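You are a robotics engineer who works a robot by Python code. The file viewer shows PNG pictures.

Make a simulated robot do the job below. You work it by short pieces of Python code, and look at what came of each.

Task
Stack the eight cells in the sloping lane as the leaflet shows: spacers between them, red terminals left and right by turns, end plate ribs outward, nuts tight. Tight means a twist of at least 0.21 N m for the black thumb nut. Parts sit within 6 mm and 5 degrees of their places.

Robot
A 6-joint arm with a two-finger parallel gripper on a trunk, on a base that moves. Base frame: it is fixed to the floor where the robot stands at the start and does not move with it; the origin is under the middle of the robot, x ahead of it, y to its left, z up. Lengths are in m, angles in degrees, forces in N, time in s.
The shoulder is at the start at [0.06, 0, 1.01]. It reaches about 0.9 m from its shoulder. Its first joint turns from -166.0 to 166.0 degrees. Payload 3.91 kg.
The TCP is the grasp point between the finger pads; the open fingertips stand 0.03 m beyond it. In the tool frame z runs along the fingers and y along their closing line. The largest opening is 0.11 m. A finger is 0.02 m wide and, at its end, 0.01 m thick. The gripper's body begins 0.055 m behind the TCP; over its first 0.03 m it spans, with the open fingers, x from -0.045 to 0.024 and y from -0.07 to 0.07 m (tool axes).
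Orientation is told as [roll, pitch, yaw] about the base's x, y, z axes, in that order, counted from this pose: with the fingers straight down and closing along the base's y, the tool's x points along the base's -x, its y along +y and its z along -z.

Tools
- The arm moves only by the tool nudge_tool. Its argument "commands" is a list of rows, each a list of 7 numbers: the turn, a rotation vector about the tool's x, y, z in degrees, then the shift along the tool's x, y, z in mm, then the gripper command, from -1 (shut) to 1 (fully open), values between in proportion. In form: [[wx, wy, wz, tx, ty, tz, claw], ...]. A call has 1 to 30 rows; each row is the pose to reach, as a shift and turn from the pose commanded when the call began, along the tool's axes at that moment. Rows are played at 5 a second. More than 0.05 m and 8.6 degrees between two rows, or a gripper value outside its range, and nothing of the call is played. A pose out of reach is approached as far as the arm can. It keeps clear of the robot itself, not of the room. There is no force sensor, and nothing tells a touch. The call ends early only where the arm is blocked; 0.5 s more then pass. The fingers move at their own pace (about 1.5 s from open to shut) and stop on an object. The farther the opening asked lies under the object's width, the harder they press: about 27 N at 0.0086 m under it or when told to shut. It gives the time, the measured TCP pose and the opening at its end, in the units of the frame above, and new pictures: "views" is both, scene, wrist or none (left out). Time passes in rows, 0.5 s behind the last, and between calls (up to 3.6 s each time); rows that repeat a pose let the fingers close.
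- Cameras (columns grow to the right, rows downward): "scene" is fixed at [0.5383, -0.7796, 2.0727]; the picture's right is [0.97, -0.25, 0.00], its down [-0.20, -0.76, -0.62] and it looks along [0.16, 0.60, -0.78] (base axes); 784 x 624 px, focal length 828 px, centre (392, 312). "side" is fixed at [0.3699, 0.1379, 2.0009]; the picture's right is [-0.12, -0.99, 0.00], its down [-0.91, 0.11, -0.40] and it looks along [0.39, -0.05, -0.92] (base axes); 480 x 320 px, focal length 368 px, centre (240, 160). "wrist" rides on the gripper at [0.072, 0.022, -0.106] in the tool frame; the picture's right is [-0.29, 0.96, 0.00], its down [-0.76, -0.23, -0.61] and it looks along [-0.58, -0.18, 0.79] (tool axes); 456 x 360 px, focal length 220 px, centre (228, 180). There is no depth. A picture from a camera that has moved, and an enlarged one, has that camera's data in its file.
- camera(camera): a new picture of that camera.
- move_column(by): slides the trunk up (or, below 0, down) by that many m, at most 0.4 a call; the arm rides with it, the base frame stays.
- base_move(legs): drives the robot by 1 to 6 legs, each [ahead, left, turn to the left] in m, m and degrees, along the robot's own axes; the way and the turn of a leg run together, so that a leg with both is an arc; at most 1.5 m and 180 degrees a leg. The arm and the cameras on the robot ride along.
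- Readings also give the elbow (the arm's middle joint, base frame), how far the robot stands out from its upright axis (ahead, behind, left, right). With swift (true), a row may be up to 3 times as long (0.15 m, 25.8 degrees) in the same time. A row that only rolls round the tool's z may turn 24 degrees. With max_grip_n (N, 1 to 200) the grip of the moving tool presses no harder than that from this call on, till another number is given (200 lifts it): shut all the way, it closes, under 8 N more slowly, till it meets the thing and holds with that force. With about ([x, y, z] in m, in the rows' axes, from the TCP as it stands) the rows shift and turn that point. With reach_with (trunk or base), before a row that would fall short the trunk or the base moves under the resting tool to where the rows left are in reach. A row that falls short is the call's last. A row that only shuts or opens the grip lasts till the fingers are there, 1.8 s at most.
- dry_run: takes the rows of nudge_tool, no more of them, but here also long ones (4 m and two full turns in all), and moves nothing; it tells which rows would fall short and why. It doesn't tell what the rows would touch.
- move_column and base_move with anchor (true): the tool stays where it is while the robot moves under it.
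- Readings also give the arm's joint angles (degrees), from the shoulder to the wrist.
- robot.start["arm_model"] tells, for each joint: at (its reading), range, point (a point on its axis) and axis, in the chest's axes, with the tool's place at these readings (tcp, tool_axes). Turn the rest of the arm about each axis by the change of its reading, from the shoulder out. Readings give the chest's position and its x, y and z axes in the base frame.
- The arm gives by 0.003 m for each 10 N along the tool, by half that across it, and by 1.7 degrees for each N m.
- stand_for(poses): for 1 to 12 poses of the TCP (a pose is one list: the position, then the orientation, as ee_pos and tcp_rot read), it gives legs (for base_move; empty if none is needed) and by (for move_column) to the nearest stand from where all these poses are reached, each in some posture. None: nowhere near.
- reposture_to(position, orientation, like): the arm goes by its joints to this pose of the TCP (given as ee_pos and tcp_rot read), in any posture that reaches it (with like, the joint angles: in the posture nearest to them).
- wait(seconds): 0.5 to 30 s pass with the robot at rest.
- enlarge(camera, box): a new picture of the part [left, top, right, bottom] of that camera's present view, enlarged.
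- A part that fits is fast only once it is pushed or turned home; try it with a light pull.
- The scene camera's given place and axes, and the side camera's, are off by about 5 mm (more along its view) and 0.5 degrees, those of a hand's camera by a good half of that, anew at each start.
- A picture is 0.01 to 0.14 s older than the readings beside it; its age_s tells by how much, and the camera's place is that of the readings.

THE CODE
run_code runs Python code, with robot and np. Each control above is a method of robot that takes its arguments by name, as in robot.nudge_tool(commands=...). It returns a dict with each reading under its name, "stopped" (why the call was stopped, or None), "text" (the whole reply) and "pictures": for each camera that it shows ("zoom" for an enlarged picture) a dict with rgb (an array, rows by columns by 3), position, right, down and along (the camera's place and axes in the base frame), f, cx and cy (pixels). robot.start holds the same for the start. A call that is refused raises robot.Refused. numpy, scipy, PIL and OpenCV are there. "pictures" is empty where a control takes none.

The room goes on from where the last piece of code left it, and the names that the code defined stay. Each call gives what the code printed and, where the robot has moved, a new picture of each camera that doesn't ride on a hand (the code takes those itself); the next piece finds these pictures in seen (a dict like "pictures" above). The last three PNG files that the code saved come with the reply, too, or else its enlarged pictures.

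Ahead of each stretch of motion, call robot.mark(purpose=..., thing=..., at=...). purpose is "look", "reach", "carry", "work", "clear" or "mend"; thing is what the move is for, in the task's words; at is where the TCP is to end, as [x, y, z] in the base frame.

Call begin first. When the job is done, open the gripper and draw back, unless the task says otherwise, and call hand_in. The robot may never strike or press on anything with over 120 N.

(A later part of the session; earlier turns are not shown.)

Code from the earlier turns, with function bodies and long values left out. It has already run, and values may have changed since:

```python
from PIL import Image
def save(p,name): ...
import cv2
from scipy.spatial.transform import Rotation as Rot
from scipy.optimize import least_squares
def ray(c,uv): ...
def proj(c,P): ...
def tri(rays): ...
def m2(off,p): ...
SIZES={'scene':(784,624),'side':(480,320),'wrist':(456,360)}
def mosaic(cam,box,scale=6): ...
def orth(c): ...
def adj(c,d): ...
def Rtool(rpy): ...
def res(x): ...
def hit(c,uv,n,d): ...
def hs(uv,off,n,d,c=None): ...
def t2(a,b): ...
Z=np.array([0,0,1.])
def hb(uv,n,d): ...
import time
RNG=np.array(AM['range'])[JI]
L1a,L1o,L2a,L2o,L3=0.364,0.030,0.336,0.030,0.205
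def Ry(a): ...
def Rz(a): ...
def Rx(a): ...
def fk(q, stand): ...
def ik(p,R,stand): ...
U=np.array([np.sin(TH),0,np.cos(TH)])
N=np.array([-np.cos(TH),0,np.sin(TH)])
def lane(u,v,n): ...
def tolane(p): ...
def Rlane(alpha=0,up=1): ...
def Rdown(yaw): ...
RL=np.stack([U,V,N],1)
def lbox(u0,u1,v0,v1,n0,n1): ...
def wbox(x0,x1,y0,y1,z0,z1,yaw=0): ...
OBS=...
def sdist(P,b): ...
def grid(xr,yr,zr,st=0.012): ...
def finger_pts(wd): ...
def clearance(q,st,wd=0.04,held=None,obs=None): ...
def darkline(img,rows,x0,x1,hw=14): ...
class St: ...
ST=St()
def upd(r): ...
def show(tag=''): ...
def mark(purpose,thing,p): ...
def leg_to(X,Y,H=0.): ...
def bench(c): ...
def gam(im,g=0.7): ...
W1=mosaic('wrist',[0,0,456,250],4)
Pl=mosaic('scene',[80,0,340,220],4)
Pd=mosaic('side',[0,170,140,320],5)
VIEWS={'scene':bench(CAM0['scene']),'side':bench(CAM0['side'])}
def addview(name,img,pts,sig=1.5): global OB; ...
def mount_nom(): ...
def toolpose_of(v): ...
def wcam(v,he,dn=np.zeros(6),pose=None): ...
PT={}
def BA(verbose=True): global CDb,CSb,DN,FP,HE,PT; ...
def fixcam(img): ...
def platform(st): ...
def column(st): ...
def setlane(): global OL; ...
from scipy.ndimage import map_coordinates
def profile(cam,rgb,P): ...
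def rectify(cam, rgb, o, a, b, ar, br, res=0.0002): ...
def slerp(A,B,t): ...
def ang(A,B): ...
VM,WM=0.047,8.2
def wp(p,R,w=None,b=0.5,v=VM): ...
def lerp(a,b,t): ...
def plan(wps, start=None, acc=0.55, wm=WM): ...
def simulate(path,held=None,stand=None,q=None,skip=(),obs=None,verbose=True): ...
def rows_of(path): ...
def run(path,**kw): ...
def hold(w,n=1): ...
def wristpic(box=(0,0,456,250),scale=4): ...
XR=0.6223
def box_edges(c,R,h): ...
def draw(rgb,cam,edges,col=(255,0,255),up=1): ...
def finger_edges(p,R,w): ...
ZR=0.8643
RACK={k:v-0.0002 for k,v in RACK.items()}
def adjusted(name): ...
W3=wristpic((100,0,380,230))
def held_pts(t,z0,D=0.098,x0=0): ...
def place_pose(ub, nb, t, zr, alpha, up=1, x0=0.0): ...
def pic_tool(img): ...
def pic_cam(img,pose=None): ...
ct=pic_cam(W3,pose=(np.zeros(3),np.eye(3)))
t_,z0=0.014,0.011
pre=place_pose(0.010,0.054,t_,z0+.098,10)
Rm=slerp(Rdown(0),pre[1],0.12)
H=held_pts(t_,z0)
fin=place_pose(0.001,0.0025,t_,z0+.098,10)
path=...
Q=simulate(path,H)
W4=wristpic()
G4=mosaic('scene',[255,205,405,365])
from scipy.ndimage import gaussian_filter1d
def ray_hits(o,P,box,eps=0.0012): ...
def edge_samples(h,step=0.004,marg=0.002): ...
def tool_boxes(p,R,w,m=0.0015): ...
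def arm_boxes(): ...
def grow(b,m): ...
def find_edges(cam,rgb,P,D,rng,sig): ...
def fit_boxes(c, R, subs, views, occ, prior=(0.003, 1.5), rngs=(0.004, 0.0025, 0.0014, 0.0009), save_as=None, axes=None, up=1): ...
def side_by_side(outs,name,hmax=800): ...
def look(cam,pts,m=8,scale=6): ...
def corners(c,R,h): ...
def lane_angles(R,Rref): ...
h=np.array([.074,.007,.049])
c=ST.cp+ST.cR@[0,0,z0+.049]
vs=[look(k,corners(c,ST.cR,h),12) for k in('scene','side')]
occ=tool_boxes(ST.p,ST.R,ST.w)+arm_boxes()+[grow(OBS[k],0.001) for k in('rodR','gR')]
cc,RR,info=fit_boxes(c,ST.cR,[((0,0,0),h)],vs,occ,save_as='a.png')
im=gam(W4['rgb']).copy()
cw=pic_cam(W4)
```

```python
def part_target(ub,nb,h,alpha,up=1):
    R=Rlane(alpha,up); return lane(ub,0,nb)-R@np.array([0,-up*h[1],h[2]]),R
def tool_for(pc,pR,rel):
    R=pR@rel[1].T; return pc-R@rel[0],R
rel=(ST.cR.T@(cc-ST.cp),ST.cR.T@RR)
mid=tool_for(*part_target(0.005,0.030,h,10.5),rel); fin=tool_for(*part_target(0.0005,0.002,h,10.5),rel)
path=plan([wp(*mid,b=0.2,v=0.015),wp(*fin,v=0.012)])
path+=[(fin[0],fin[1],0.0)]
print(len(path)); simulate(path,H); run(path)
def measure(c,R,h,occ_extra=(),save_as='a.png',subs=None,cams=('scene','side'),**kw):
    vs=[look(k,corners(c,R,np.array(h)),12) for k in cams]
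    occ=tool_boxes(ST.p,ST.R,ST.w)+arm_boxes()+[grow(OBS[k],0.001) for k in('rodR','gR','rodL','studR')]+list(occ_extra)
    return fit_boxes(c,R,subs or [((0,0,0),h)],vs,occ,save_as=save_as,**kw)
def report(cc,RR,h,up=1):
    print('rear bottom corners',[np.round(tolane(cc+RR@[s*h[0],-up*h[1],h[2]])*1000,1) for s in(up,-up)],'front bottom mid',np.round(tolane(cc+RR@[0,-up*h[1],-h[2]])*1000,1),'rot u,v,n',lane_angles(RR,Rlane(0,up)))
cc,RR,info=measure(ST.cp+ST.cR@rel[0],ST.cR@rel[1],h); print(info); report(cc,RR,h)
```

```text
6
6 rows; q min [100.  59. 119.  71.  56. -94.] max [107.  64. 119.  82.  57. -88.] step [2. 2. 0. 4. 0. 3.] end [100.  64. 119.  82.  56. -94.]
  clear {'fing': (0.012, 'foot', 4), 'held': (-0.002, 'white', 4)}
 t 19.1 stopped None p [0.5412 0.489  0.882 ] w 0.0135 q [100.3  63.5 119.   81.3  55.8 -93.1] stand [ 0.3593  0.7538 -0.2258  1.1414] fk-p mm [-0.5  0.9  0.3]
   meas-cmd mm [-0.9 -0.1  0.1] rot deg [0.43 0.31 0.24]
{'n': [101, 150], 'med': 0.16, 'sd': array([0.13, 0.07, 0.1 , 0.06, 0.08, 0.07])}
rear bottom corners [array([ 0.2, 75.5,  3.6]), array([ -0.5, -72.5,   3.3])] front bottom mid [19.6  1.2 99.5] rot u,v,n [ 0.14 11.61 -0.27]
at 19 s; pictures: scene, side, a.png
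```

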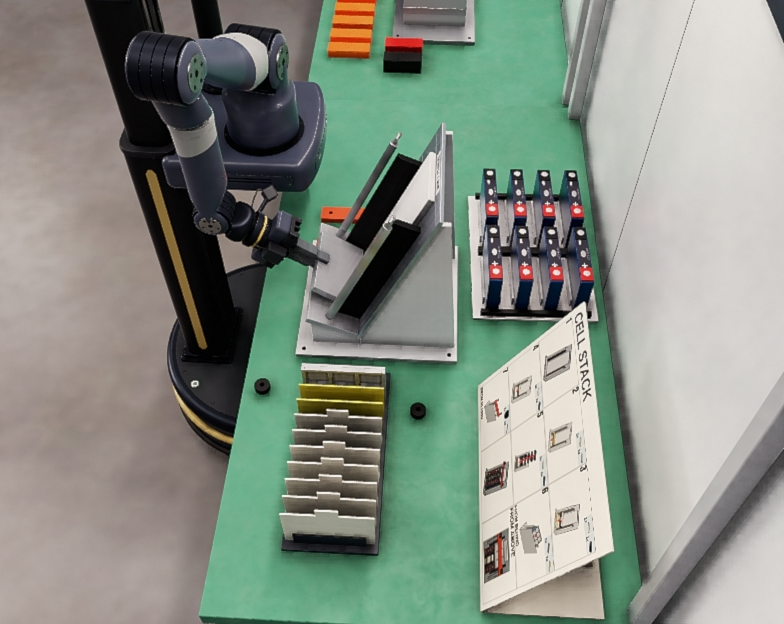

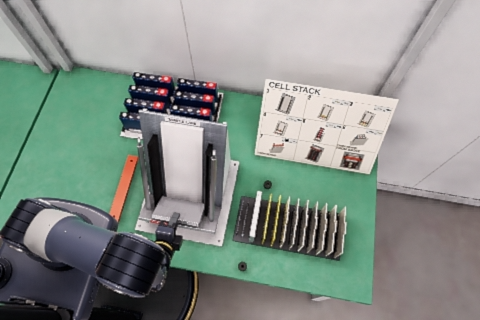

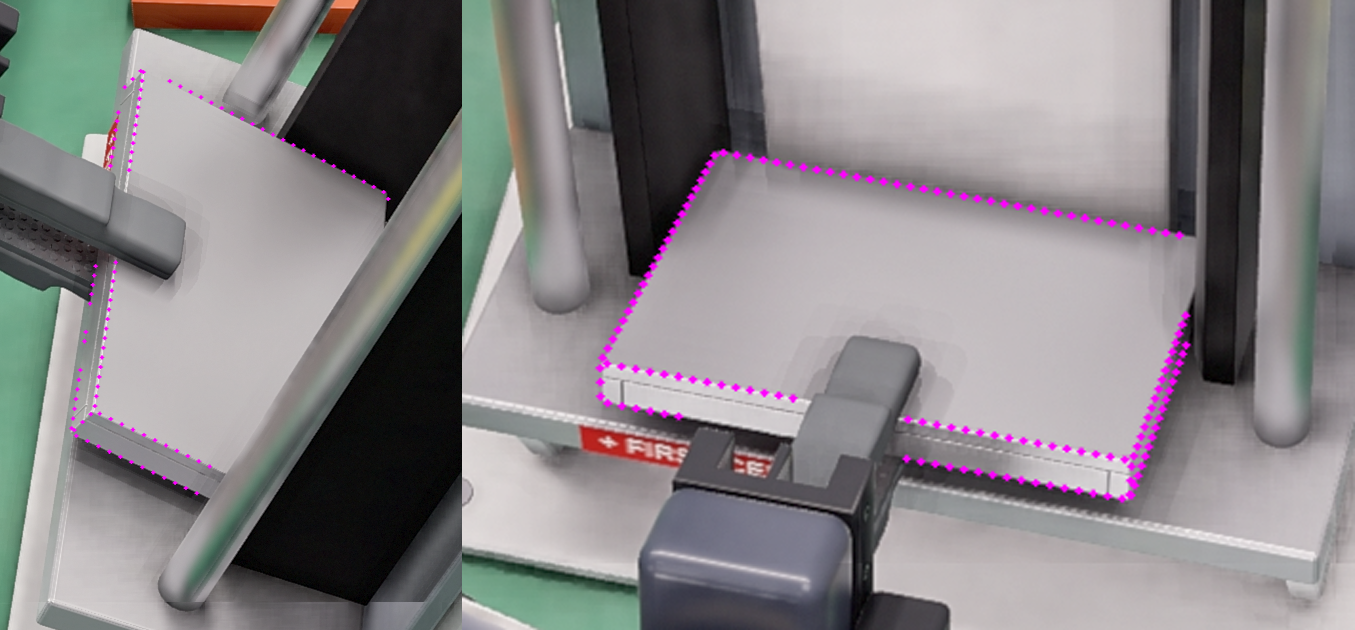

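```python
out=ST.cp+N*0.05-U*0.003
mark('clear','end plate',out)
path=hold(0.0185)+plan([wp(ST.cp+N*0.024-U*0.0035,ST.cR,0.0185,b=0.1,v=0.008),wp(out,ST.cR,0.0185,v=0.02)],start=(ST.cp,ST.cR,0.0185))
print(len(path)); run(path)
cc,RR,info=measure(*part_target(0.0,0.001,h,0),h); print(info); report(cc,RR,h)
```

```text
6
 t 21.2 stopped None p [0.4944 0.4888 0.9008] w 0.0186 q [109.6  59.7 118.4  69.2  56.9 -88. ] stand [ 0.3593  0.7541 -0.2204  1.1414] fk-p mm [ 0.3  0.8 -0.6]
   meas-cmd mm [-1.  -0.2  1.2] rot deg [0.43 0.31 0.24]
{'n': [123, 163], 'med': 0.19, 'sd': array([0.13, 0.07, 0.07, 0.05, 0.12, 0.07])}
rear bottom corners [array([-0.8, 75.5,  0.4]), array([ -1.2, -72.5,   0.3])] front bottom mid [-0.   1.4 98.3] rot u,v,n [ 0.06  0.57 -0.15]
at 21 s; pictures: scene, side, a.png
```

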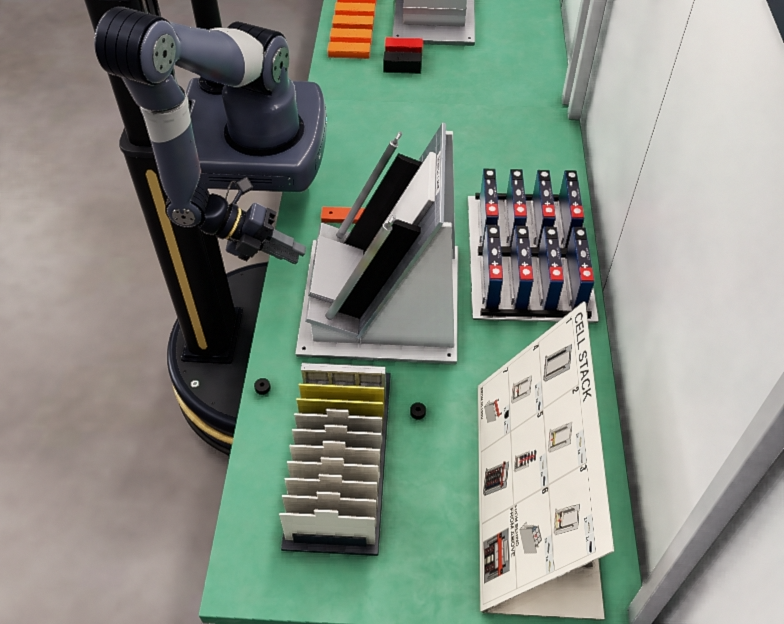

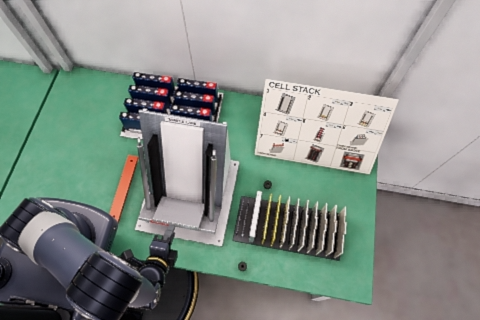

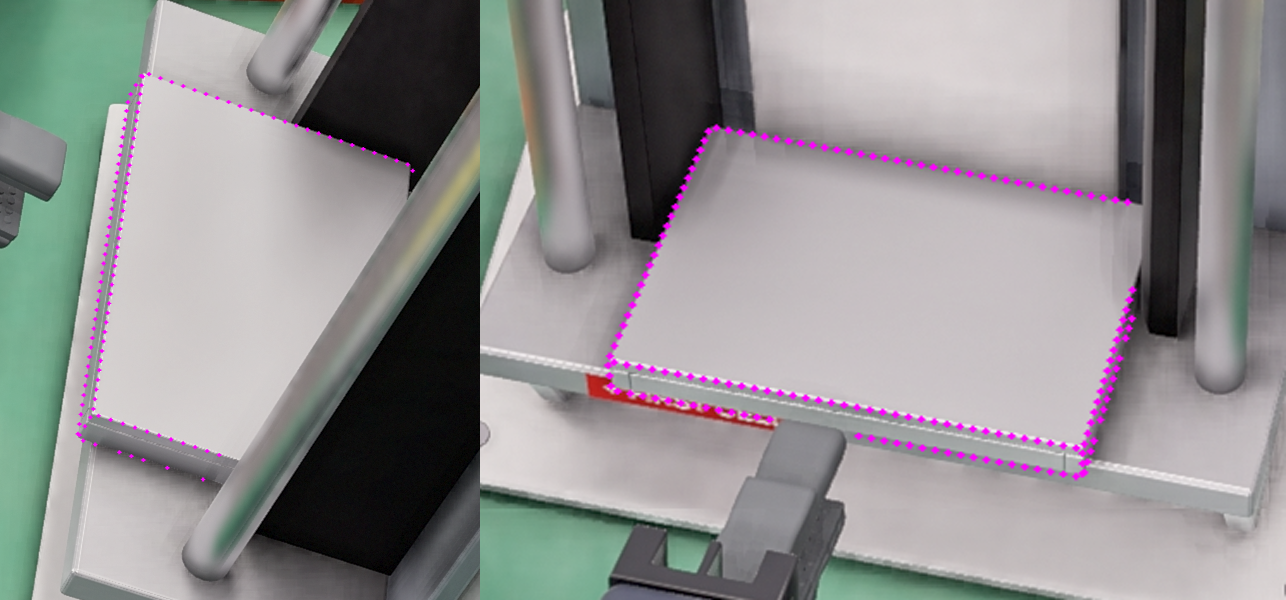

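```python
def recenter(g=0.4,use_pic=True):
    p=ST.p; R=ST.R
    if use_pic:
        c=robot.camera(camera='wrist')['pictures']['wrist']; p2,R2=pic_tool(c); p=(p+p2)/2; R=slerp(R,R2,.5)
    ST.cp=ST.cp+g*(p-ST.cp); ST.cR=slerp(ST.cR,R,g)
recenter(0.7)
UTOP=0.0135
def setstack(u,tab=False):
    global UTOP
    UTOP=u; OBS['stack']=lbox(0,u,-.0755,.0755,0,.103)
    if tab: OBS['stacktabs']=lbox(0.04,u,-.0195,.0195,0.098,.117)
setstack(0.0135)
def reach_rack_path(name,zg,w=0.017):
    g=np.array([XR,RACK[name],zg]); Rg=Rdown(0); p0=ST.cp; R0=ST.cR
    z1=max(zg+0.085,0.5*(p0[2]+zg+0.09))
    W_=[wp([p0[0]+0.005,0.5*(p0[1]+g[1])+0.02,z1+0.005],slerp(R0,Rg,0.5),w,b=3),wp(g+[0,0,0.075],Rg,w,b=1.2),wp(g+[0,0,0.02],Rg,w,b=0.1,v=0.035),wp(g,Rg,w,v=0.018)]
    return plan(W_),g
d_=0.014
path,g=reach_rack_path('y1',ZR+0.03-d_)
simulate(path[:-4]); simulate(path,skip=('rack','tabs'))
for a in path: print(a[0],round(ang(a[1],Rdown(0)),1))
```

```text
12 rows; q min [ 73.  46.  67.   7.  56. -86.] max [108.  58. 117.  67.  60. -68.] step [4. 3. 6. 6. 1. 4.] end [ 73.  56.  67.   7.  60. -68.]
  clear {'fing': (0.028, 'stack', 0)}
16 rows; q min [ 69.  46.  57.   0.  54. -86.] max [108.  68. 117.  67.  60. -68.] step [4. 4. 6. 6. 2. 4.] end [ 69.  68.  57.   0.  54. -70.]
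  clear {'fing': (0.028, 'stack', 0)}
[0.4954 0.4817 0.9047] 99.8
[0.4962 0.4647 0.9145] 92.6
[0.4969 0.4457 0.9255] 84.5
[0.4977 0.4266 0.9366] 76.3
[0.5    0.4071 0.9465] 68.2
[0.5052 0.3866 0.9543] 60.1
[0.5135 0.365  0.9599] 52.0
[0.5249 0.3424 0.9632] 43.9
[0.5393 0.3188 0.9644] 35.8
[0.5567 0.2941 0.9633] 27.7
[0.5759 0.2688 0.961 ] 19.6
[0.5952 0.2435 0.9586] 11.4
[0.6137 0.2191 0.9521] 3.6
[0.6223 0.2078 0.9215] 0.0
[0.6223 0.2078 0.894 ] 0.0
[0.6223 0.2078 0.8803] 0.0
at 21 s; pictures: none, as the robot has not moved
```

```python
def reach_rack_path(name,zg,w=0.018):
    g=np.array([XR,RACK[name],zg]); Rg=Rdown(0); p0=ST.cp; R0=ST.cR
    z1=max(zg+0.08,0.5*(p0[2]+zg+0.09))
    W_=[wp([p0[0]+0.015,0.5*(p0[1]+g[1])+0.01,z1+0.005],slerp(R0,Rg,0.5),w,b=3),wp(g+[0,0,0.075],Rg,w,b=0.8),wp(g+[0,0,0.03],Rg,w,b=0.05,v=0.022),wp(g,Rg,w,v=0.014)]
    return plan(W_),g
path,g=reach_rack_path('y1',ZR+0.03-d_)
simulate(path[:-4])
mark('reach','yellow sheet',g)
path+=[(g,Rdown(0),0.018),(g,Rdown(0),0.0)]
run(path)
W5=wristpic((100,0,380,230),3); save(W5,'a.png'); print(pic_tool(W5)[0])
```

```text
14 rows; q min [ 70.  47.  59.   0.  56. -86.] max [108.  61. 117.  67.  61. -67.] step [3. 3. 6. 6. 1. 4.] end [ 70.  61.  59.   0.  60. -69.]
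  clear {'fing': (0.027, 'stack', 0)}
 t 26.5 stopped None p [0.6219 0.2073 0.8813] w 0.0021 q [ 69.5  67.9  57.8   0.   54.2 -69.5] stand [ 0.3602  0.7533 -0.2204  1.1423] fk-p mm [-0.1  0.1  0.3]
   meas-cmd mm [-0.4 -0.5  1. ] rot deg [ 0.   0.  -0.2]
[0.6217 0.2061 0.8811]
at 27 s; pictures: scene, side, a.png
```

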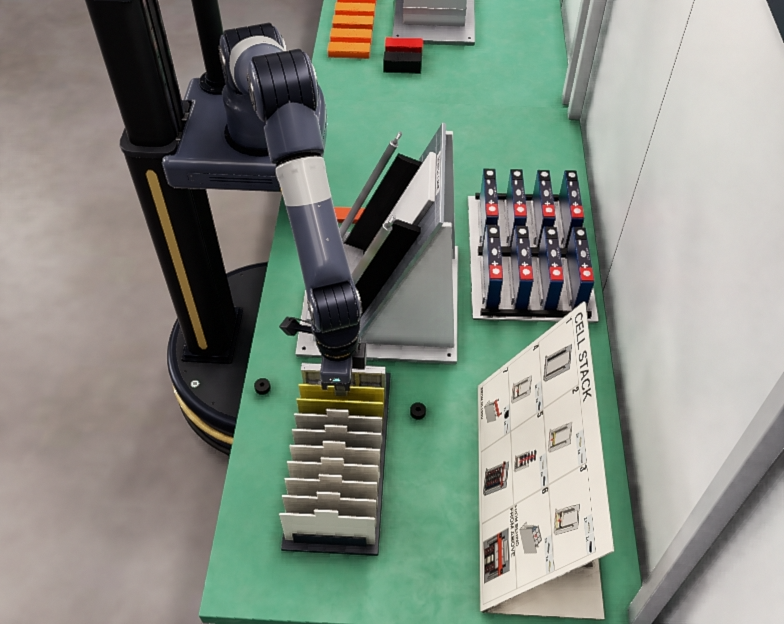

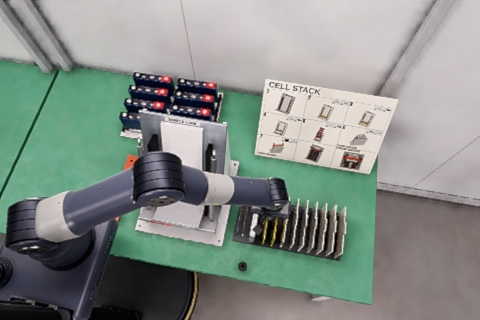

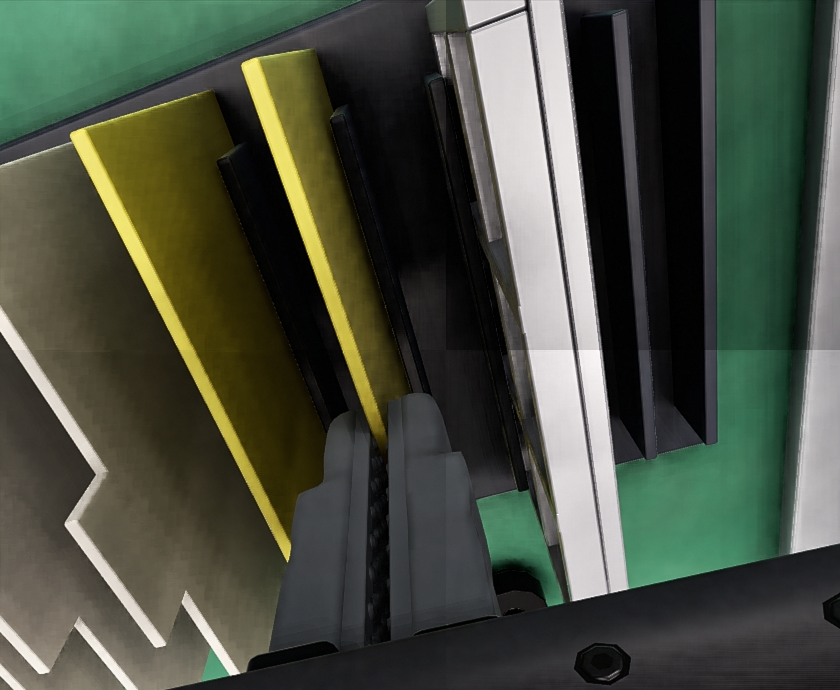

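```python
def carry_rack_path(pre,zoff=0.0):
    p0=ST.cp; R0=ST.cR; pp,pR=pre; a=pp-pR@[0,0,0.04]+0.004*U
    zc=max(1.015+zoff,0.5*(1.015+a[2]))
    y1=p0[1]+min(0.03,0.12*(0.49-p0[1]))
    W_=[wp(p0+[0,0,0.058],R0,b=0.4,v=0.03),wp([p0[0]-0.04,y1,p0[2]+0.14],slerp(R0,pR,0.10),b=2.0),
        wp([max(0.465,a[0]-0.01),0.385,max(1.0+zoff,a[2]+0.02)],slerp(R0,pR,0.62),b=3.0),wp(a,pR,b=1.0),wp(pp,pR,v=0.02)]
    return plan(W_)
hs_=np.array([.074,.0015,.049]); z0=0.03-d_+0.001
rel=(np.array([0,0,z0+.049]),np.eye(3))
pre=tool_for(*part_target(UTOP+0.009,0.054,hs_,9),rel)
path=carry_rack_path(pre); H=held_pts(.003,z0)
simulate(path[:4],H,skip=('rack',)); simulate(path[3:],H)
mark('carry','yellow sheet',tool_for(*part_target(UTOP,0.0,hs_,9),rel)[0])
run(path)
cc,RR,info=measure(ST.cp+ST.cR@rel[0],ST.cR@rel[1],hs_); print(info); report(cc,RR,hs_)
```

```text
4 rows; q min [ 69.  52.  58.   0.  56. -70.] max [ 74.  66.  66.   6.  65. -69.] step [3. 6. 4. 4. 3. 1.] end [ 74.  52.  66.   6.  65. -69.]
  clear {'fing': (0.045, 'tabs', 0), 'held': (0.023, 'table', 0)}
14 rows; q min [ 74.  42.  66.   6.  59. -85.] max [113.  56. 119.  67.  66. -67.] step [ 4. 16.  8.  7. 11.  5.] end [110.  56. 119.  67.  59. -85.]
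  clear {'fing': (0.039, 'stack', 13), 'held': (0.009, 'stack', 13)}
 t 30.4 stopped None p [0.4926 0.4878 0.9218] w 0.0021 q [110.1  55.7 119.4  66.9  58.4 -84.7] stand [ 0.3602  0.7528 -0.2258  1.1425] fk-p mm [ 0.5 -0.6  0.4]
   meas-cmd mm [-0.6  0.2  1. ] rot deg [ 0.    0.15 -0.  ]
{'n': [164, 169], 'med': 0.18, 'sd': array([0.12, 0.07, 0.08, 0.05, 0.06, 0.06])}
rear bottom corners [array([22.7, 74. , 55.7]), array([ 22.5, -74. ,  55.5])] front bottom mid [ 39.4  -0.2 152.2] rot u,v,n [ 0.11  9.86 -0.07]
at 30 s; pictures: scene, side, a.png
```

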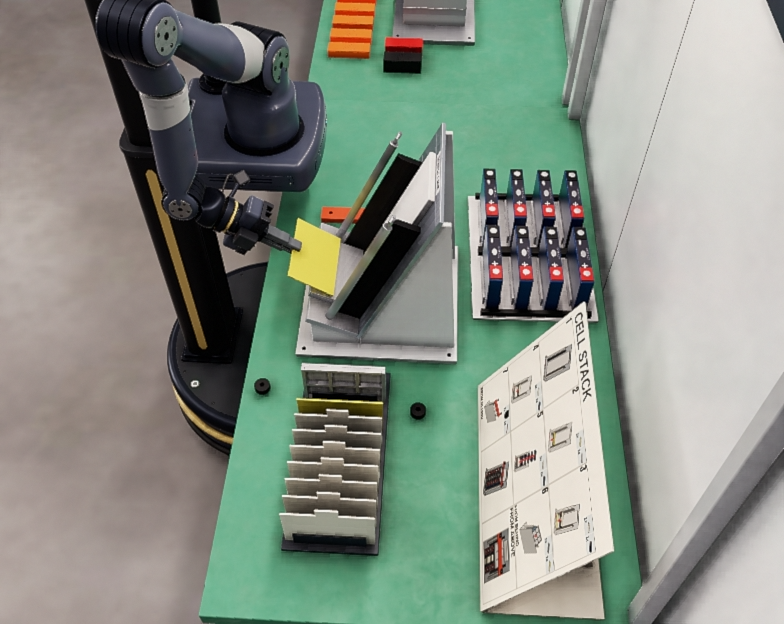

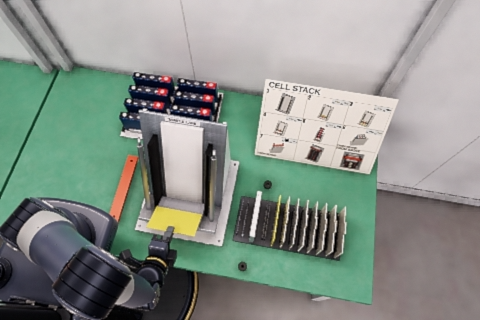

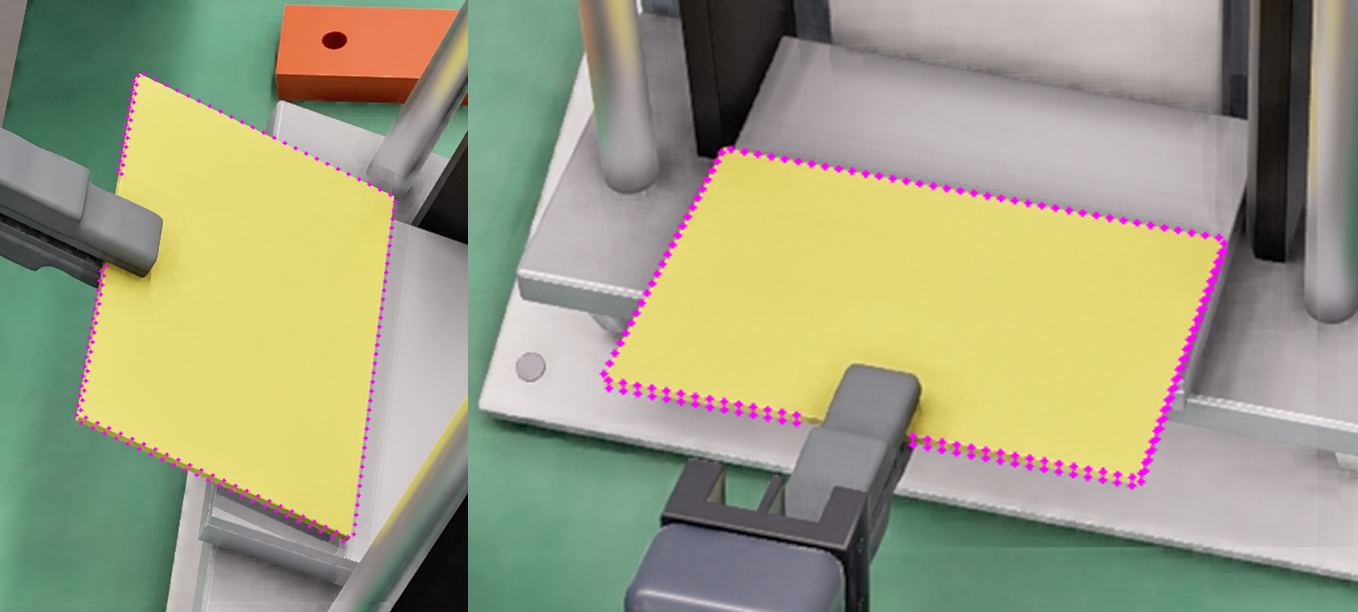

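```python
from scipy.interpolate import BSpline
def timepar(pts,vl,acc=0.55,wm=WM,v0=0.12,v1=0.08):
    dp=np.array([np.linalg.norm(b[0]-a[0]) for a,b in zip(pts,pts[1:])]); Rr=Rot.from_matrix(np.array([a[1] for a in pts])); da=np.degrees((Rr[:-1].inv()*Rr[1:]).magnitude())
    ds=np.maximum(np.maximum(dp/VM,da/wm),1e-7); vv=np.minimum(1,np.array(vl)/VM); vv[0]=min(vv[0],v0);vv[-1]=min(vv[-1],v1)
    for i in range(len(ds)): vv[i+1]=min(vv[i+1],np.sqrt(vv[i]**2+2*acc*ds[i]))
    for i in range(len(ds))[::-1]: vv[i]=min(vv[i],np.sqrt(vv[i+1]**2+2*acc*ds[i]))
    T=np.r_[0,np.cumsum(2*ds/(vv[1:]+vv[:-1]))]; n=int(np.ceil(T[-1]-1e-6)); out=[]
    for t in np.linspace(0,T[-1],n+1)[1:]:
        i=min(np.searchsorted(T,t,side='right')-1,len(ds)-1); out.append(lerp(pts[i],pts[i+1],min(1,(t-T[i])/(T[i+1]-T[i]))))
    return out
def seg(a,b,v):
    n=max(3,int(np.linalg.norm(a[0]-b[0])/0.002)); return [(lerp(a,b,t),v) for t in np.linspace(0,1,n)[1:]]
def chain(start,*segs,**kw):
    al=[(start,segs[0][0][1])]+[x for s in segs for x in s]; return timepar([a for a,_ in al],[v for _,v in al],**kw)
def ikv(P,R,st):
    Rb=Rz(np.radians(st[2])); S=np.array([st[0],st[1],st[3]])+Rb@[0.06,0,0]; Ww=P-R[:,:,2]*L3; Wc=(Ww-S)@Rb
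    q1=-np.arctan2(Wc[:,1],Wc[:,0]); r=np.hypot(Wc[:,0],Wc[:,1]); D=np.hypot(r,Wc[:,2])
    a=np.hypot(L1a,L1o);b=np.hypot(L2a,L2o); da=np.arctan2(-L1o,L1a); db=np.arctan2(L2o,L2a)
    e=np.arccos(np.clip((D*D-a*a-b*b)/(2*a*b),-1,1)); q3=e+da-db; q2=np.arctan2(r,Wc[:,2])-np.arctan2(b*np.sin(e),a+b*np.cos(e))-da
    R1=Rb@Rot.from_euler('ZY',np.c_[-q1,q2]).as_matrix(); R2=Rb@Rot.from_euler('ZY',np.c_[-q1,q2+q3]).as_matrix(); M=R2.transpose(0,2,1)@R
    q5=np.arccos(np.clip(M[:,2,2],-1,1)); q4=np.unwrap(np.arctan2(M[:,1,2],M[:,0,2])); q6=np.unwrap(np.arctan2(M[:,2,1],-M[:,2,0]))
    return np.degrees(np.c_[q1,q2,q3,q4,q5,q6]),S,R1,R2,Ww,D
GBc=np.vstack([grid((-.026,.026),(-.056,.056),(-.125,-.055),.03),grid((-.047,-.025),(-.025,.025),(-.125,-.075),.05),grid((.05,.095),(-.003,.047),(-.14,-.092),.05)])
def shoulder_box(st): return (np.array([st[0],st[1],st[3]-0.055])+Rz(np.radians(st[2]))@[0.06,0,0],Rz(np.radians(st[2])),np.array([.07,.07,.11]))
def transit(A,B,dA,dB,roll=0,held=None,stand=None,vias=None,margin=0.035,w=0.04,obs=None,lead=0.035,nc=3,verbose=True):
    # smooth free-air way from pose A (leaving along dA) to pose B (arriving along dB)
    st=stand or ST.stand; ob=dict(obs or OBS); ob['platform']=platform(st); ob['column']=column(st)
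    TP=np.vstack([GBc,grid((-.01,.01),(-w/2-.015,w/2+.015),(-.055,.03),.02)]+([held] if held is not None else []))
    n=nc+4; kn=np.r_[[0]*3,np.linspace(0,1,n-2),[1]*3]; ss=np.linspace(0,1,36); Bm=BSpline.design_matrix(ss,kn,3).toarray()
    RB=B[1]@Rz(-np.radians(roll)); rv=Rot.from_matrix(A[1].T@RB).as_rotvec()
    f0=np.linspace(0,1,nc+2)[1:-1]; a1=A[0]+np.array(dA)*lead; b1=B[0]-np.array(dB)*lead
    V0=np.array(vias) if vias is not None else a1+f0[:,None]*(b1-a1)
    def ev(x,Bm):
        C=np.vstack([A[0],a1,x[:3*nc].reshape(nc,3),b1,B[0]]); f1=Bm@np.r_[0,0,x[3*nc:4*nc],1,1]; f2=Bm@np.r_[0,0,x[4*nc:],1,1]
        return Bm@C,A[1]@Rot.from_rotvec(f1[:,None]*rv).as_matrix()@Rot.from_rotvec(f2[:,None]*[0,0,np.radians(roll)]).as_matrix(),C
    t=np.linspace(0,1,9)[None,:,None]
    def clr(P,R):
        Q,S,R1,R2,Ww,D=ikv(P,R,st)
        tool=P[:,None,:]+np.einsum('nij,kj->nki',R,TP)
        arm=np.concatenate([Ww[:,None]-t*R2[:,None,:,2]*0.3,Ww[:,None]+t[:,::4]*R[:,None,:,2]*0.06,(S+np.einsum('nij,j->ni',R1,[-L1o,0,L1a]))[:,None]],1); up=S+t[:,3:]*R1[:,None,:,2]*0.3
        d=[np.minimum(sdist(tool,b).min(1),sdist(arm,b).min(1)-0.045) if k in('platform','column') else np.minimum(np.minimum(sdist(tool,b).min(1),sdist(arm,b).min(1)-0.045),sdist(up,b).min(1)-0.05) for k,b in ob.items()]
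        d.append(np.minimum(sdist(tool,shoulder_box(st)).min(1),sdist(arm[:,:1],shoulder_box(st)).min(1)-0.05))
        return np.array(d),Q,D
    d0,_,_=clr(np.array([A[0],B[0]]),np.array([A[1],B[1]]))
    mg=np.minimum(margin,np.minimum(d0[:,:1]+ss*0.16,d0[:,1:]+(1-ss)*0.16))
    def res(x):
        P,R,C=ev(x,Bm); d,Q,D=clr(P,R); dp=np.diff(P,axis=0)/VM; Rr=Rot.from_matrix(R); da=np.degrees((Rr[:-1].inv()*Rr[1:]).as_rotvec())/WM; dq=np.diff(Q,axis=0)/12
        return np.concatenate([dp.ravel(),da.ravel()*0.8,dq.ravel()*0.35,(np.diff(dp,axis=0)*2).ravel(),(np.maximum(0,mg-d)*500).ravel(),(np.maximum(0,RNG[:,0]+8-Q)+np.maximum(0,Q-RNG[:,1]+8)).ravel()*0.5,np.maximum(0,25-Q[:,4])*.3,np.maximum(0,D-0.688)*500])
    sol=least_squares(res,np.r_[V0.ravel(),f0,f0],x_scale=np.r_[[0.05]*3*nc,[0.1]*2*nc],max_nfev=25,ftol=1e-3)
    P,R,C=ev(sol.x,BSpline.design_matrix(np.linspace(0,1,300),kn,3).toarray())
    if verbose: print('vias',np.round(C[2:-2],3).tolist(),'length',round(np.linalg.norm(np.diff(P,axis=0),axis=1).sum(),3))
    return [((p,r,A[2]+(B[2]-A[2])*min(1,i/60)),VM) for i,(p,r) in enumerate(zip(P,R))][1:]
# cells
CYAW=np.degrees(np.arctan2(-(PT['cL4-']-PT['cR4+'])[0],(PT['cL4-']-PT['cR4+'])[1])); 
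CELL={a+i:(PT[f'c{a}{i}+']+PT[f'c{a}{i}-'])/2 for a in 'LR' for i in '1234'}; print(CYAW,CELL)
Rc=Rdown(-90+CYAW); hc=np.array([.074,.0135,.049])
def cellbox(k,zt=0.8645): return (np.r_[CELL[k][:2],zt-.049],Rc,hc)
Cs=fixcam(mosaic('scene',[460,160,610,330])); Cd=fixcam(mosaic('side',[110,62,230,145])); cw1=wcam(VIEWS['w1'],HE,DN['w1']); cw1['rgb']=W1['rgb']
for k in ['L1','R3']:
    occ=[cellbox(j) for j in CELL if j!=k]+[OBS['back'],OBS['gusL'],OBS['leaflet'],wbox(.86,1.1,.45,.81,.76,.785)]
    c_,R_,info=fit_boxes(*cellbox(k)[:2],[((0,0,0),hc)],[Cs,Cd,cw1],occ,axes=np.eye(3),save_as='a.png' if k=='L1' else None); print(k,c_,c_[2]+.049,info,np.degrees(Rot.from_matrix(R_@Rc.T).as_rotvec()))
im=gam(Cs['rgb']).copy()
for k in CELL: draw(im,Cs,box_edges(*cellbox(k)),(0,255,255))
Image.fromarray(im).save('b.png')
```

```text
1.2144051860214946 {'L1': array([0.8912, 0.7083, 0.8694]), 'L2': array([0.9492, 0.7098, 0.8694]), 'L3': array([1.0074, 0.7112, 0.8694]), 'L4': array([1.0654, 0.7124, 0.8694]), 'R1': array([0.8947, 0.5382, 0.8694]), 'R2': array([0.9531, 0.5395, 0.8694]), 'R3': array([1.011 , 0.5406, 0.8694]), 'R4': array([1.0691, 0.5421, 0.8694])}
L1 [0.8913 0.7083 0.8146] 0.8635538978883766 {'n': [131, 58, 143], 'med': 0.21, 'sd': array([0.06, 0.06, 0.24, 0.11, 0.1 , 0.04])} [-0.5627 -0.42    0.0053]
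R3 [1.0108 0.5405 0.8167] 0.8656514242950449 {'n': [129, 139, 107], 'med': 0.29, 'sd': array([0.08, 0.09, 0.15, 0.09, 0.12, 0.05])} [-0.0006 -0.4552 -0.0787]
at 30 s; pictures: b.png
```

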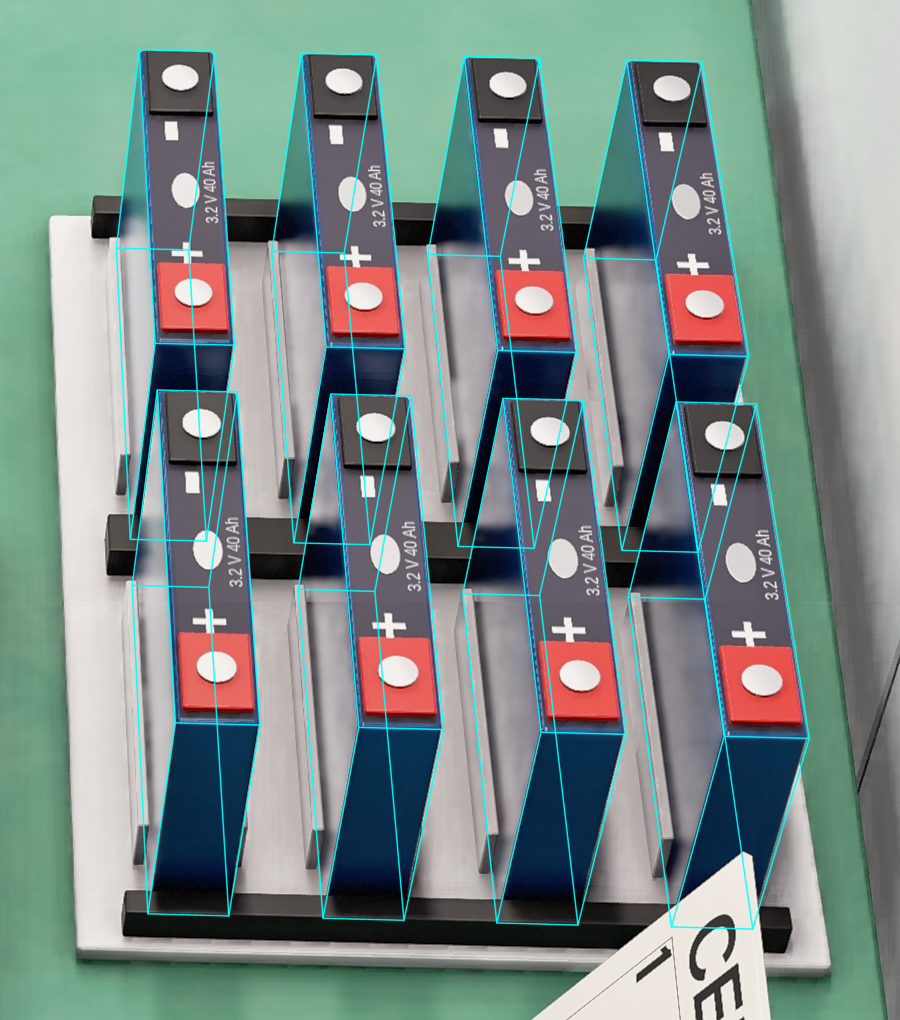

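```python
BIAS=np.array([0.0,-0.0008,-0.001])  # u,v,n: the arm's lag on the way in
def finger_clear(pose,w,utop,up=1):
    p,R=pose; s=-up
    pts=[p+R@[x_,s*(w/2+.0095),0.028] for x_ in(-.01,.01)]+[p+R@[x_,s*(w/2+.0148),0.001] for x_ in(-.01,.01)]
    return [round((tolane(q)[0]-utop)*1000,1) for q in pts[::2]],[round(tolane(q)[2]*1000,1) for q in pts[::2]]
def insert(cc,RR,h,alpha,thing,up=1,gap=0.0005,push=0.0005,run_it=True):
    rel=(ST.cR.T@(cc-ST.cp),ST.cR.T@RR); nb=2*h[1]*np.sin(np.radians(alpha))-push; b=RL@BIAS
    mid=tool_for(*part_target(UTOP+0.0045,0.028,h,alpha,up),rel); fin=tool_for(*part_target(UTOP+gap,nb,h,alpha,up),rel)
    mid=(mid[0]+b*0.6,mid[1]); fin=(fin[0]+b,fin[1])
    print('finger over stack',finger_clear(fin,2*h[1]+0.0045,UTOP,up))
    if not run_it: return
    mark('carry',thing,fin[0])
    run(plan([wp(*mid,b=0.2,v=0.015),wp(*fin,v=0.011)])); return rel
def release(h,thing,drop=0.0,back=0.05,first=0.02):
    w=2*h[1]+0.0045; out=ST.cp+N*back-U*drop
    mark('clear',thing,out)
    run(hold(w)+plan([wp(ST.cp+N*first-U*drop,ST.cR,w,b=0.1,v=0.008),wp(out,ST.cR,w,v=0.02)],start=(ST.cp,ST.cR,w)))
rel=insert(cc,RR,hs_,9.6,'yellow sheet')
cc,RR,info=measure(ST.cp+ST.cR@rel[0],ST.cR@rel[1],hs_,save_as=None); report(cc,RR,hs_); print(finger_clear((ST.p,ST.R),0.0075,UTOP))
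release(hs_,'yellow sheet',drop=0.001)
cc,RR,info=measure(*part_target(UTOP,0.001,hs_,0.5),hs_); print(info); report(cc,RR,hs_)
```

```text
finger over stack ([np.float64(2.0), np.float64(0.9)], [np.float64(85.2), np.float64(112.7)])
 t 31.6 stopped None p [0.5394 0.4868 0.8919] w 0.0021 q [100.9  62.3 119.   79.7  56.8 -91.5] stand [ 0.36    0.7528 -0.2276  1.1425] fk-p mm [ 0.3  0.2 -0.4]
   meas-cmd mm [-1.7 -0.3  2.5] rot deg [ 0.11 -0.09  0.07]
rear bottom corners [array([14.7, 73.8,  1.5]), array([ 14.1, -74.2,   1.2])] front bottom mid [30.7 -0.4 98. ] rot u,v,n [ 0.13  9.57 -0.23]
([np.float64(3.6), np.float64(2.5)], [np.float64(87.7), np.float64(115.2)])
 t 34.1 stopped None p [0.4948 0.4862 0.9089] w 0.0083 q [109.8  58.6 118.4  68.5  58.1 -87. ] stand [ 0.3601  0.7528 -0.2204  1.1425] fk-p mm [ 0.5 -0.2  0.2]
   meas-cmd mm [-0.3 -0.8 -0.1] rot deg [-0.19  0.01  0.07]
{'n': [123, 163], 'med': 0.16, 'sd': array([0.12, 0.07, 0.08, 0.06, 0.08, 0.06])}
rear bottom corners [array([14.1, 74.1,  0.9]), array([ 13.6, -73.9,   0.9])] front bottom mid [13.8  0.1 98.9] rot u,v,n [-0.   -0.03 -0.16]
at 34 s; pictures: scene, side, a.png
```

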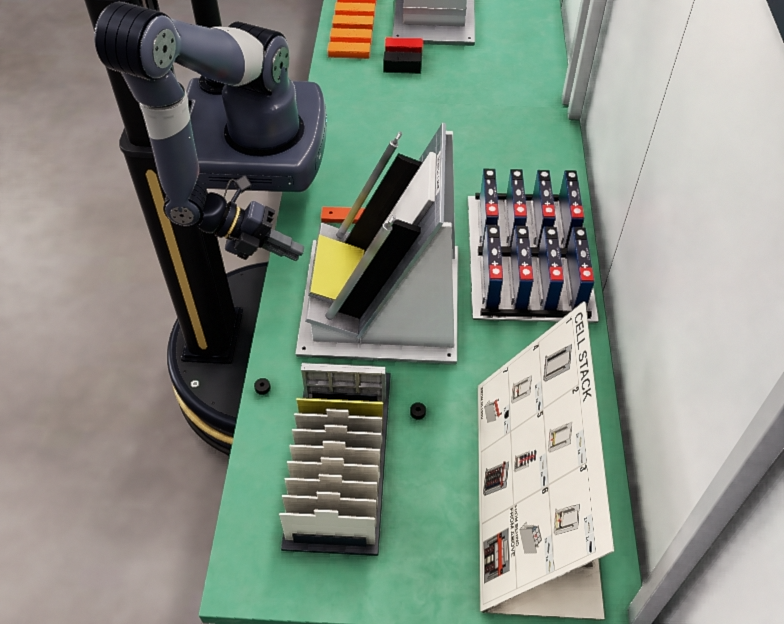

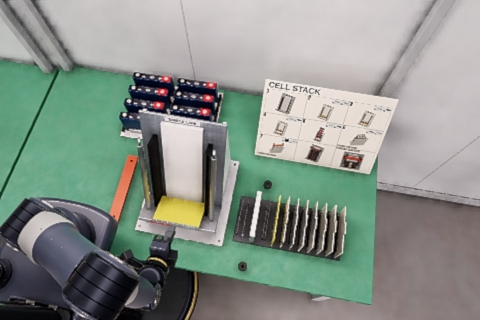

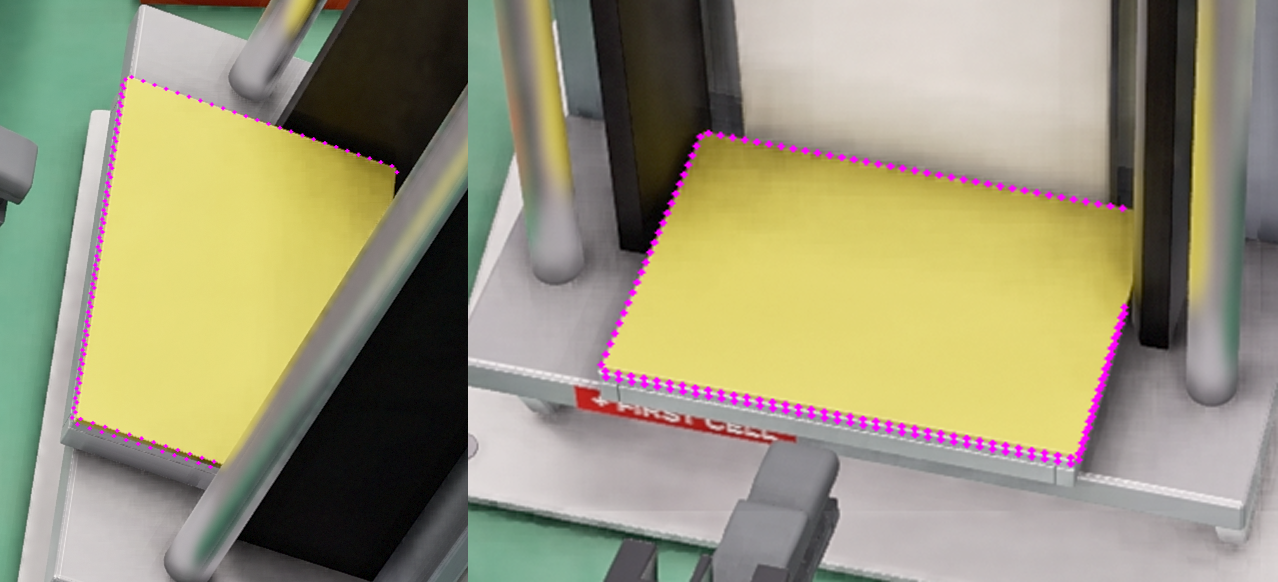

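```python
setstack(0.0168); BIAS=np.array([0.0,-0.0006,0.0])
ZC=0.865; DC=0.024
LEFT=set(CELL)
def setcells():
    OBS.pop('cells',None)
    for k in CELL: OBS.pop(k,None)
    for k in LEFT: OBS[k]=(np.r_[CELL[k][:2],0.8175],Rc,np.array([.074,.0135,.0525]))
    OBS['tray']=wbox(.85,1.11,.44,.81,.76,.792)
setcells()
def cell_grasp(k): return np.r_[CELL[k][:2],ZC+0.03-DC]
def reach_cell_path(k,w=0.043,start=None,stand=None):
    g=cell_grasp(k); A=start or (ST.cp,ST.cR,ST.cw); B=(g+[0,0,0.075],Rc,w)
    vias=[[A[0][0]+0.06,0.54,max(1.1,A[0][2]+0.08)],[0.72,0.66,1.2],[g[0]-0.03,g[1]+0.02,1.12]] if k[0]=='L' else [[A[0][0]+0.06,0.5,max(1.13,A[0][2]+0.08)],[0.74,0.54,1.26],[g[0]-0.01,g[1],1.17]]
    T=transit(A,B,(U*0.9+N*0.3),(0,0,-1),vias=vias,w=w,stand=stand)
    return chain(A,T,seg(B,(g+[0,0,0.035],Rc,w),0.024),seg((g+[0,0,0.035],Rc,w),(g,Rc,w),0.016)),g
Hc=grid((-.074,.074),(-.0135,.0135),(0.03-DC,0.03-DC+.098),0.016)
def carry_cell_path(k,up,pre,start=None,stand=None):
    A0=start or (ST.cp,ST.cR,0.0); A=(A0[0]+[0,0,0.05],A0[1],0.0); pp,pR=pre; B=(pp-pR@[0,0,0.02]+0.003*U,pR,0.0)
    vias=[[A[0][0]-0.02,A[0][1]+0.02,1.15],[0.72,0.66,1.28],[B[0][0]+0.03,0.52,max(1.15,B[0][2]+0.08)]] if k[0]=='L' else [[A[0][0],A[0][1],1.22],[0.76,0.54,1.33],[B[0][0]+0.03,0.5,max(1.2,B[0][2]+0.1)]]
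    ob={a:b for a,b in OBS.items() if a!=k}; dB=pR[:,2]*0.8-U*0.6
    T=transit(A,B,(0,0,1),dB/np.linalg.norm(dB),roll=180 if up<0 else 0,held=Hc,vias=vias,w=0.027,obs=ob,stand=stand,lead=0.03)
    return chain(A0,seg(A0,A,0.028),T,seg(B,(pp,pR,0.0),0.016),acc=0.4)
recenter(0.4)
t0=time.time(); path,g=reach_cell_path('L1'); Q=simulate(path[:-4]); simulate(path[-5:],q=Q[-1],skip=('L1',))
relc=(np.array([0,0,0.03-DC+.049]),np.eye(3))
pre=tool_for(*part_target(UTOP+0.014,0.058,hc,10,-1),relc)
p2=carry_cell_path('L1',-1,pre,start=(g,Rc,0.0)); Q2=simulate(p2,Hc,q=Q[-1],skip=('L1','tray'))
print(time.time()-t0)
for a,q in zip(p2,Q2): print(a[0],np.round(q),min(clearance(q,ST.stand,0.027,Hc,{a:b for a,b in OBS.items() if a!='L1'}).items(),key=lambda x:x[1]))
```

```text
vias [[0.535, 0.526, 1.071], [0.702, 0.629, 1.217], [0.784, 0.693, 1.09]] length 0.703
16 rows; q min [  5.  -9.  86.   0.  44. -85.] max [109.  55. 132.  68.  58.  83.] step [14. 14.  7. 10.  4. 22.] end [ 5. 49. 86.  0. 46. 83.]
  clear {'elbow': (0.014, 'column', 7), 'body': (0.035, 'back', 12), 'fing': (0.035, 'studL', 7)}
5 rows; q min [ 5. 49. 85.  0. 37. 83.] max [ 5. 58. 86.  0. 46. 83.] step [0. 3. 0. 0. 3. 0.] end [ 5. 58. 85.  0. 37. 83.]
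  clear {'fing': (0.008, 'L2', 4)}
vias [[0.78, 0.853, 1.13], [0.708, 0.587, 1.303], [0.53, 0.521, 1.155]] length 0.889
29 rows; q min [ -3. -11.  85.  -0.  39.  83.] max [110.  56. 127.  69.  73. 146.] step [ 9.  9.  4.  6.  7. 10.] end [107.  53. 121.  69.  58.  97.]
  clear {'elbow': (0.009, 'column', 15), 'fing': (0.033, 'L2', 0), 'held': (0.012, 'gL', 28)}
23.07879948616028
[0.8912 0.7083 0.8856] [ 5. 56. 85.  0. 39. 83.] ('held', (-0.01, 'tray'))
[0.8912 0.7083 0.9126] [ 5. 53. 85.  0. 42. 83.] ('held', (0.017, 'tray'))
[0.8861 0.7145 0.9427] [ 4. 48. 87.  0. 44. 86.] ('held', (0.028, 'R1'))
[0.8694 0.733  0.9802] [ 2. 41. 91.  0. 46. 94.] ('held', (0.043, 'L2'))
[0.8497 0.7512 1.0175] [ -0.  34.  95.   0.  48. 104.] ('held', (0.072, 'L2'))
[0.8298 0.765  1.0533] [ -2.  28.  98.  -0.  51. 114.] ('held', (0.082, 'gusL'))
[0.8109 0.7725 1.087 ] [ -3.  21. 100.  -0.  54. 123.] ('held', (0.091, 'back'))
[0.7933 0.7721 1.1192] [ -3.  15. 102.  -0.  57. 132.] ('held', (0.093, 'back'))
[0.7771 0.7624 1.1499] [ -2.  10. 102.  -0.  61. 138.] ('held', (0.089, 'back'))
[0.7619 0.7444 1.1783] [  1.   5. 102.   0.  65. 142.] ('held', (0.082, 'back'))
[0.7471 0.72   1.2034] [  6.   0. 102.   1.  68. 145.] ('elbow', (0.068, 'column'))
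[0.7319 0.6911 1.2244] [ 13.  -3. 101.   3.  71. 146.] ('elbow', (0.044, 'column'))
[0.7156 0.6602 1.2399] [ 20.  -6. 101.   5.  72. 146.] ('elbow', (0.027, 'column'))
[0.6974 0.6301 1.2486] [ 29.  -8. 101.   8.  73. 145.] ('elbow', (0.016, 'column'))
[0.6764 0.6036 1.2493] [ 37.  -9. 103.  11.  72. 143.] ('elbow', (0.01, 'column'))
[0.6531 0.582  1.2419] [ 47. -11. 106.  16.  71. 140.] ('elbow', (0.009, 'column'))
[0.6292 0.5648 1.2277] [ 56. -11. 110.  21.  69. 136.] ('elbow', (0.016, 'column'))
[0.6057 0.5511 1.2083] [ 66. -11. 114.  27.  68. 131.] ('elbow', (0.03, 'column'))
[0.5838 0.5402 1.1854] [ 75.  -9. 118.  33.  66. 125.] ('elbow', (0.046, 'column'))
[0.5641 0.5311 1.1602] [ 83.  -6. 121.  38.  65. 120.] ('elbow', (0.06, 'column'))
[0.547  0.5233 1.1339] [ 90.  -1. 124.  43.  64. 115.] ('held', (0.067, 'rodL'))
[0.5325 0.5162 1.1072] [ 95.   6. 126.  47.  63. 111.] ('held', (0.065, 'rodL'))
[0.52   0.5096 1.0799] [100.  13. 127.  51.  62. 107.] ('elbow', (0.059, 'column'))
[0.5092 0.5034 1.0519] [104.  22. 127.  55.  61. 105.] ('elbow', (0.044, 'column'))
[0.5002 0.4975 1.0224] [107.  30. 126.  58.  61. 103.] ('elbow', (0.043, 'column'))
[0.4934 0.4919 0.9899] [109.  40. 124.  61.  60. 102.] ('held', (0.038, 'rodL'))
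[0.4923 0.488  0.9586] [110.  48. 122.  64.  60. 101.] ('held', (0.027, 'stack'))
[0.5014 0.4876 0.9433] [108.  51. 121.  67.  59.  99.] ('held', (0.018, 'stack'))
[0.51   0.4876 0.9355] [107.  53. 121.  69.  58.  97.] ('held', (0.012, 'gL'))
at 34 s; pictures: none, as the robot has not moved
```

```python
cP=fixcam(Pl); cD=fixcam(Pd); b0=np.array([0.360,0.754,0])
for uv in [(490,324),(532,355),(545,325),(503,300)]: print('mast',hit(cP,uv,Z,0.977)-b0)
for uv in [(32,471),(22,545),(-25,505)]: print('mast side',hit(cD,uv,Z,0.977)-b0)
for uv in [(150,660),(262,684),(60,660),(330,700)]: print('col side',hit(cD,uv,Z,0.985)-b0)
for uv in [(395,540),(425,460),(200,560),(330,583)]: print('col',hit(cP,uv,Z,0.985)-b0)
```

```text
mast [-0.0969  0.1477  0.977 ]
mast [-0.0691  0.122   0.977 ]
mast [-0.067   0.1484  0.977 ]
mast [-0.094   0.1693  0.977 ]
mast side [-0.03    0.1313  0.977 ]
mast side [-0.0668  0.1201  0.977 ]
mast side [-0.0522  0.1537  0.977 ]
col side [-0.1079  0.0259  0.985 ]
col side [-0.1083 -0.0353  0.985 ]
col side [-0.1163  0.0715  0.985 ]
col side [-0.1092 -0.0723  0.985 ]
col [-0.1062 -0.0422  0.985 ]
col [-0.1042  0.0213  0.985 ]
col [-0.2001 -0.0627  0.985 ]
col [-0.1314 -0.0764  0.985 ]
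at 34 s; pictures: none, as the robot has not moved
```

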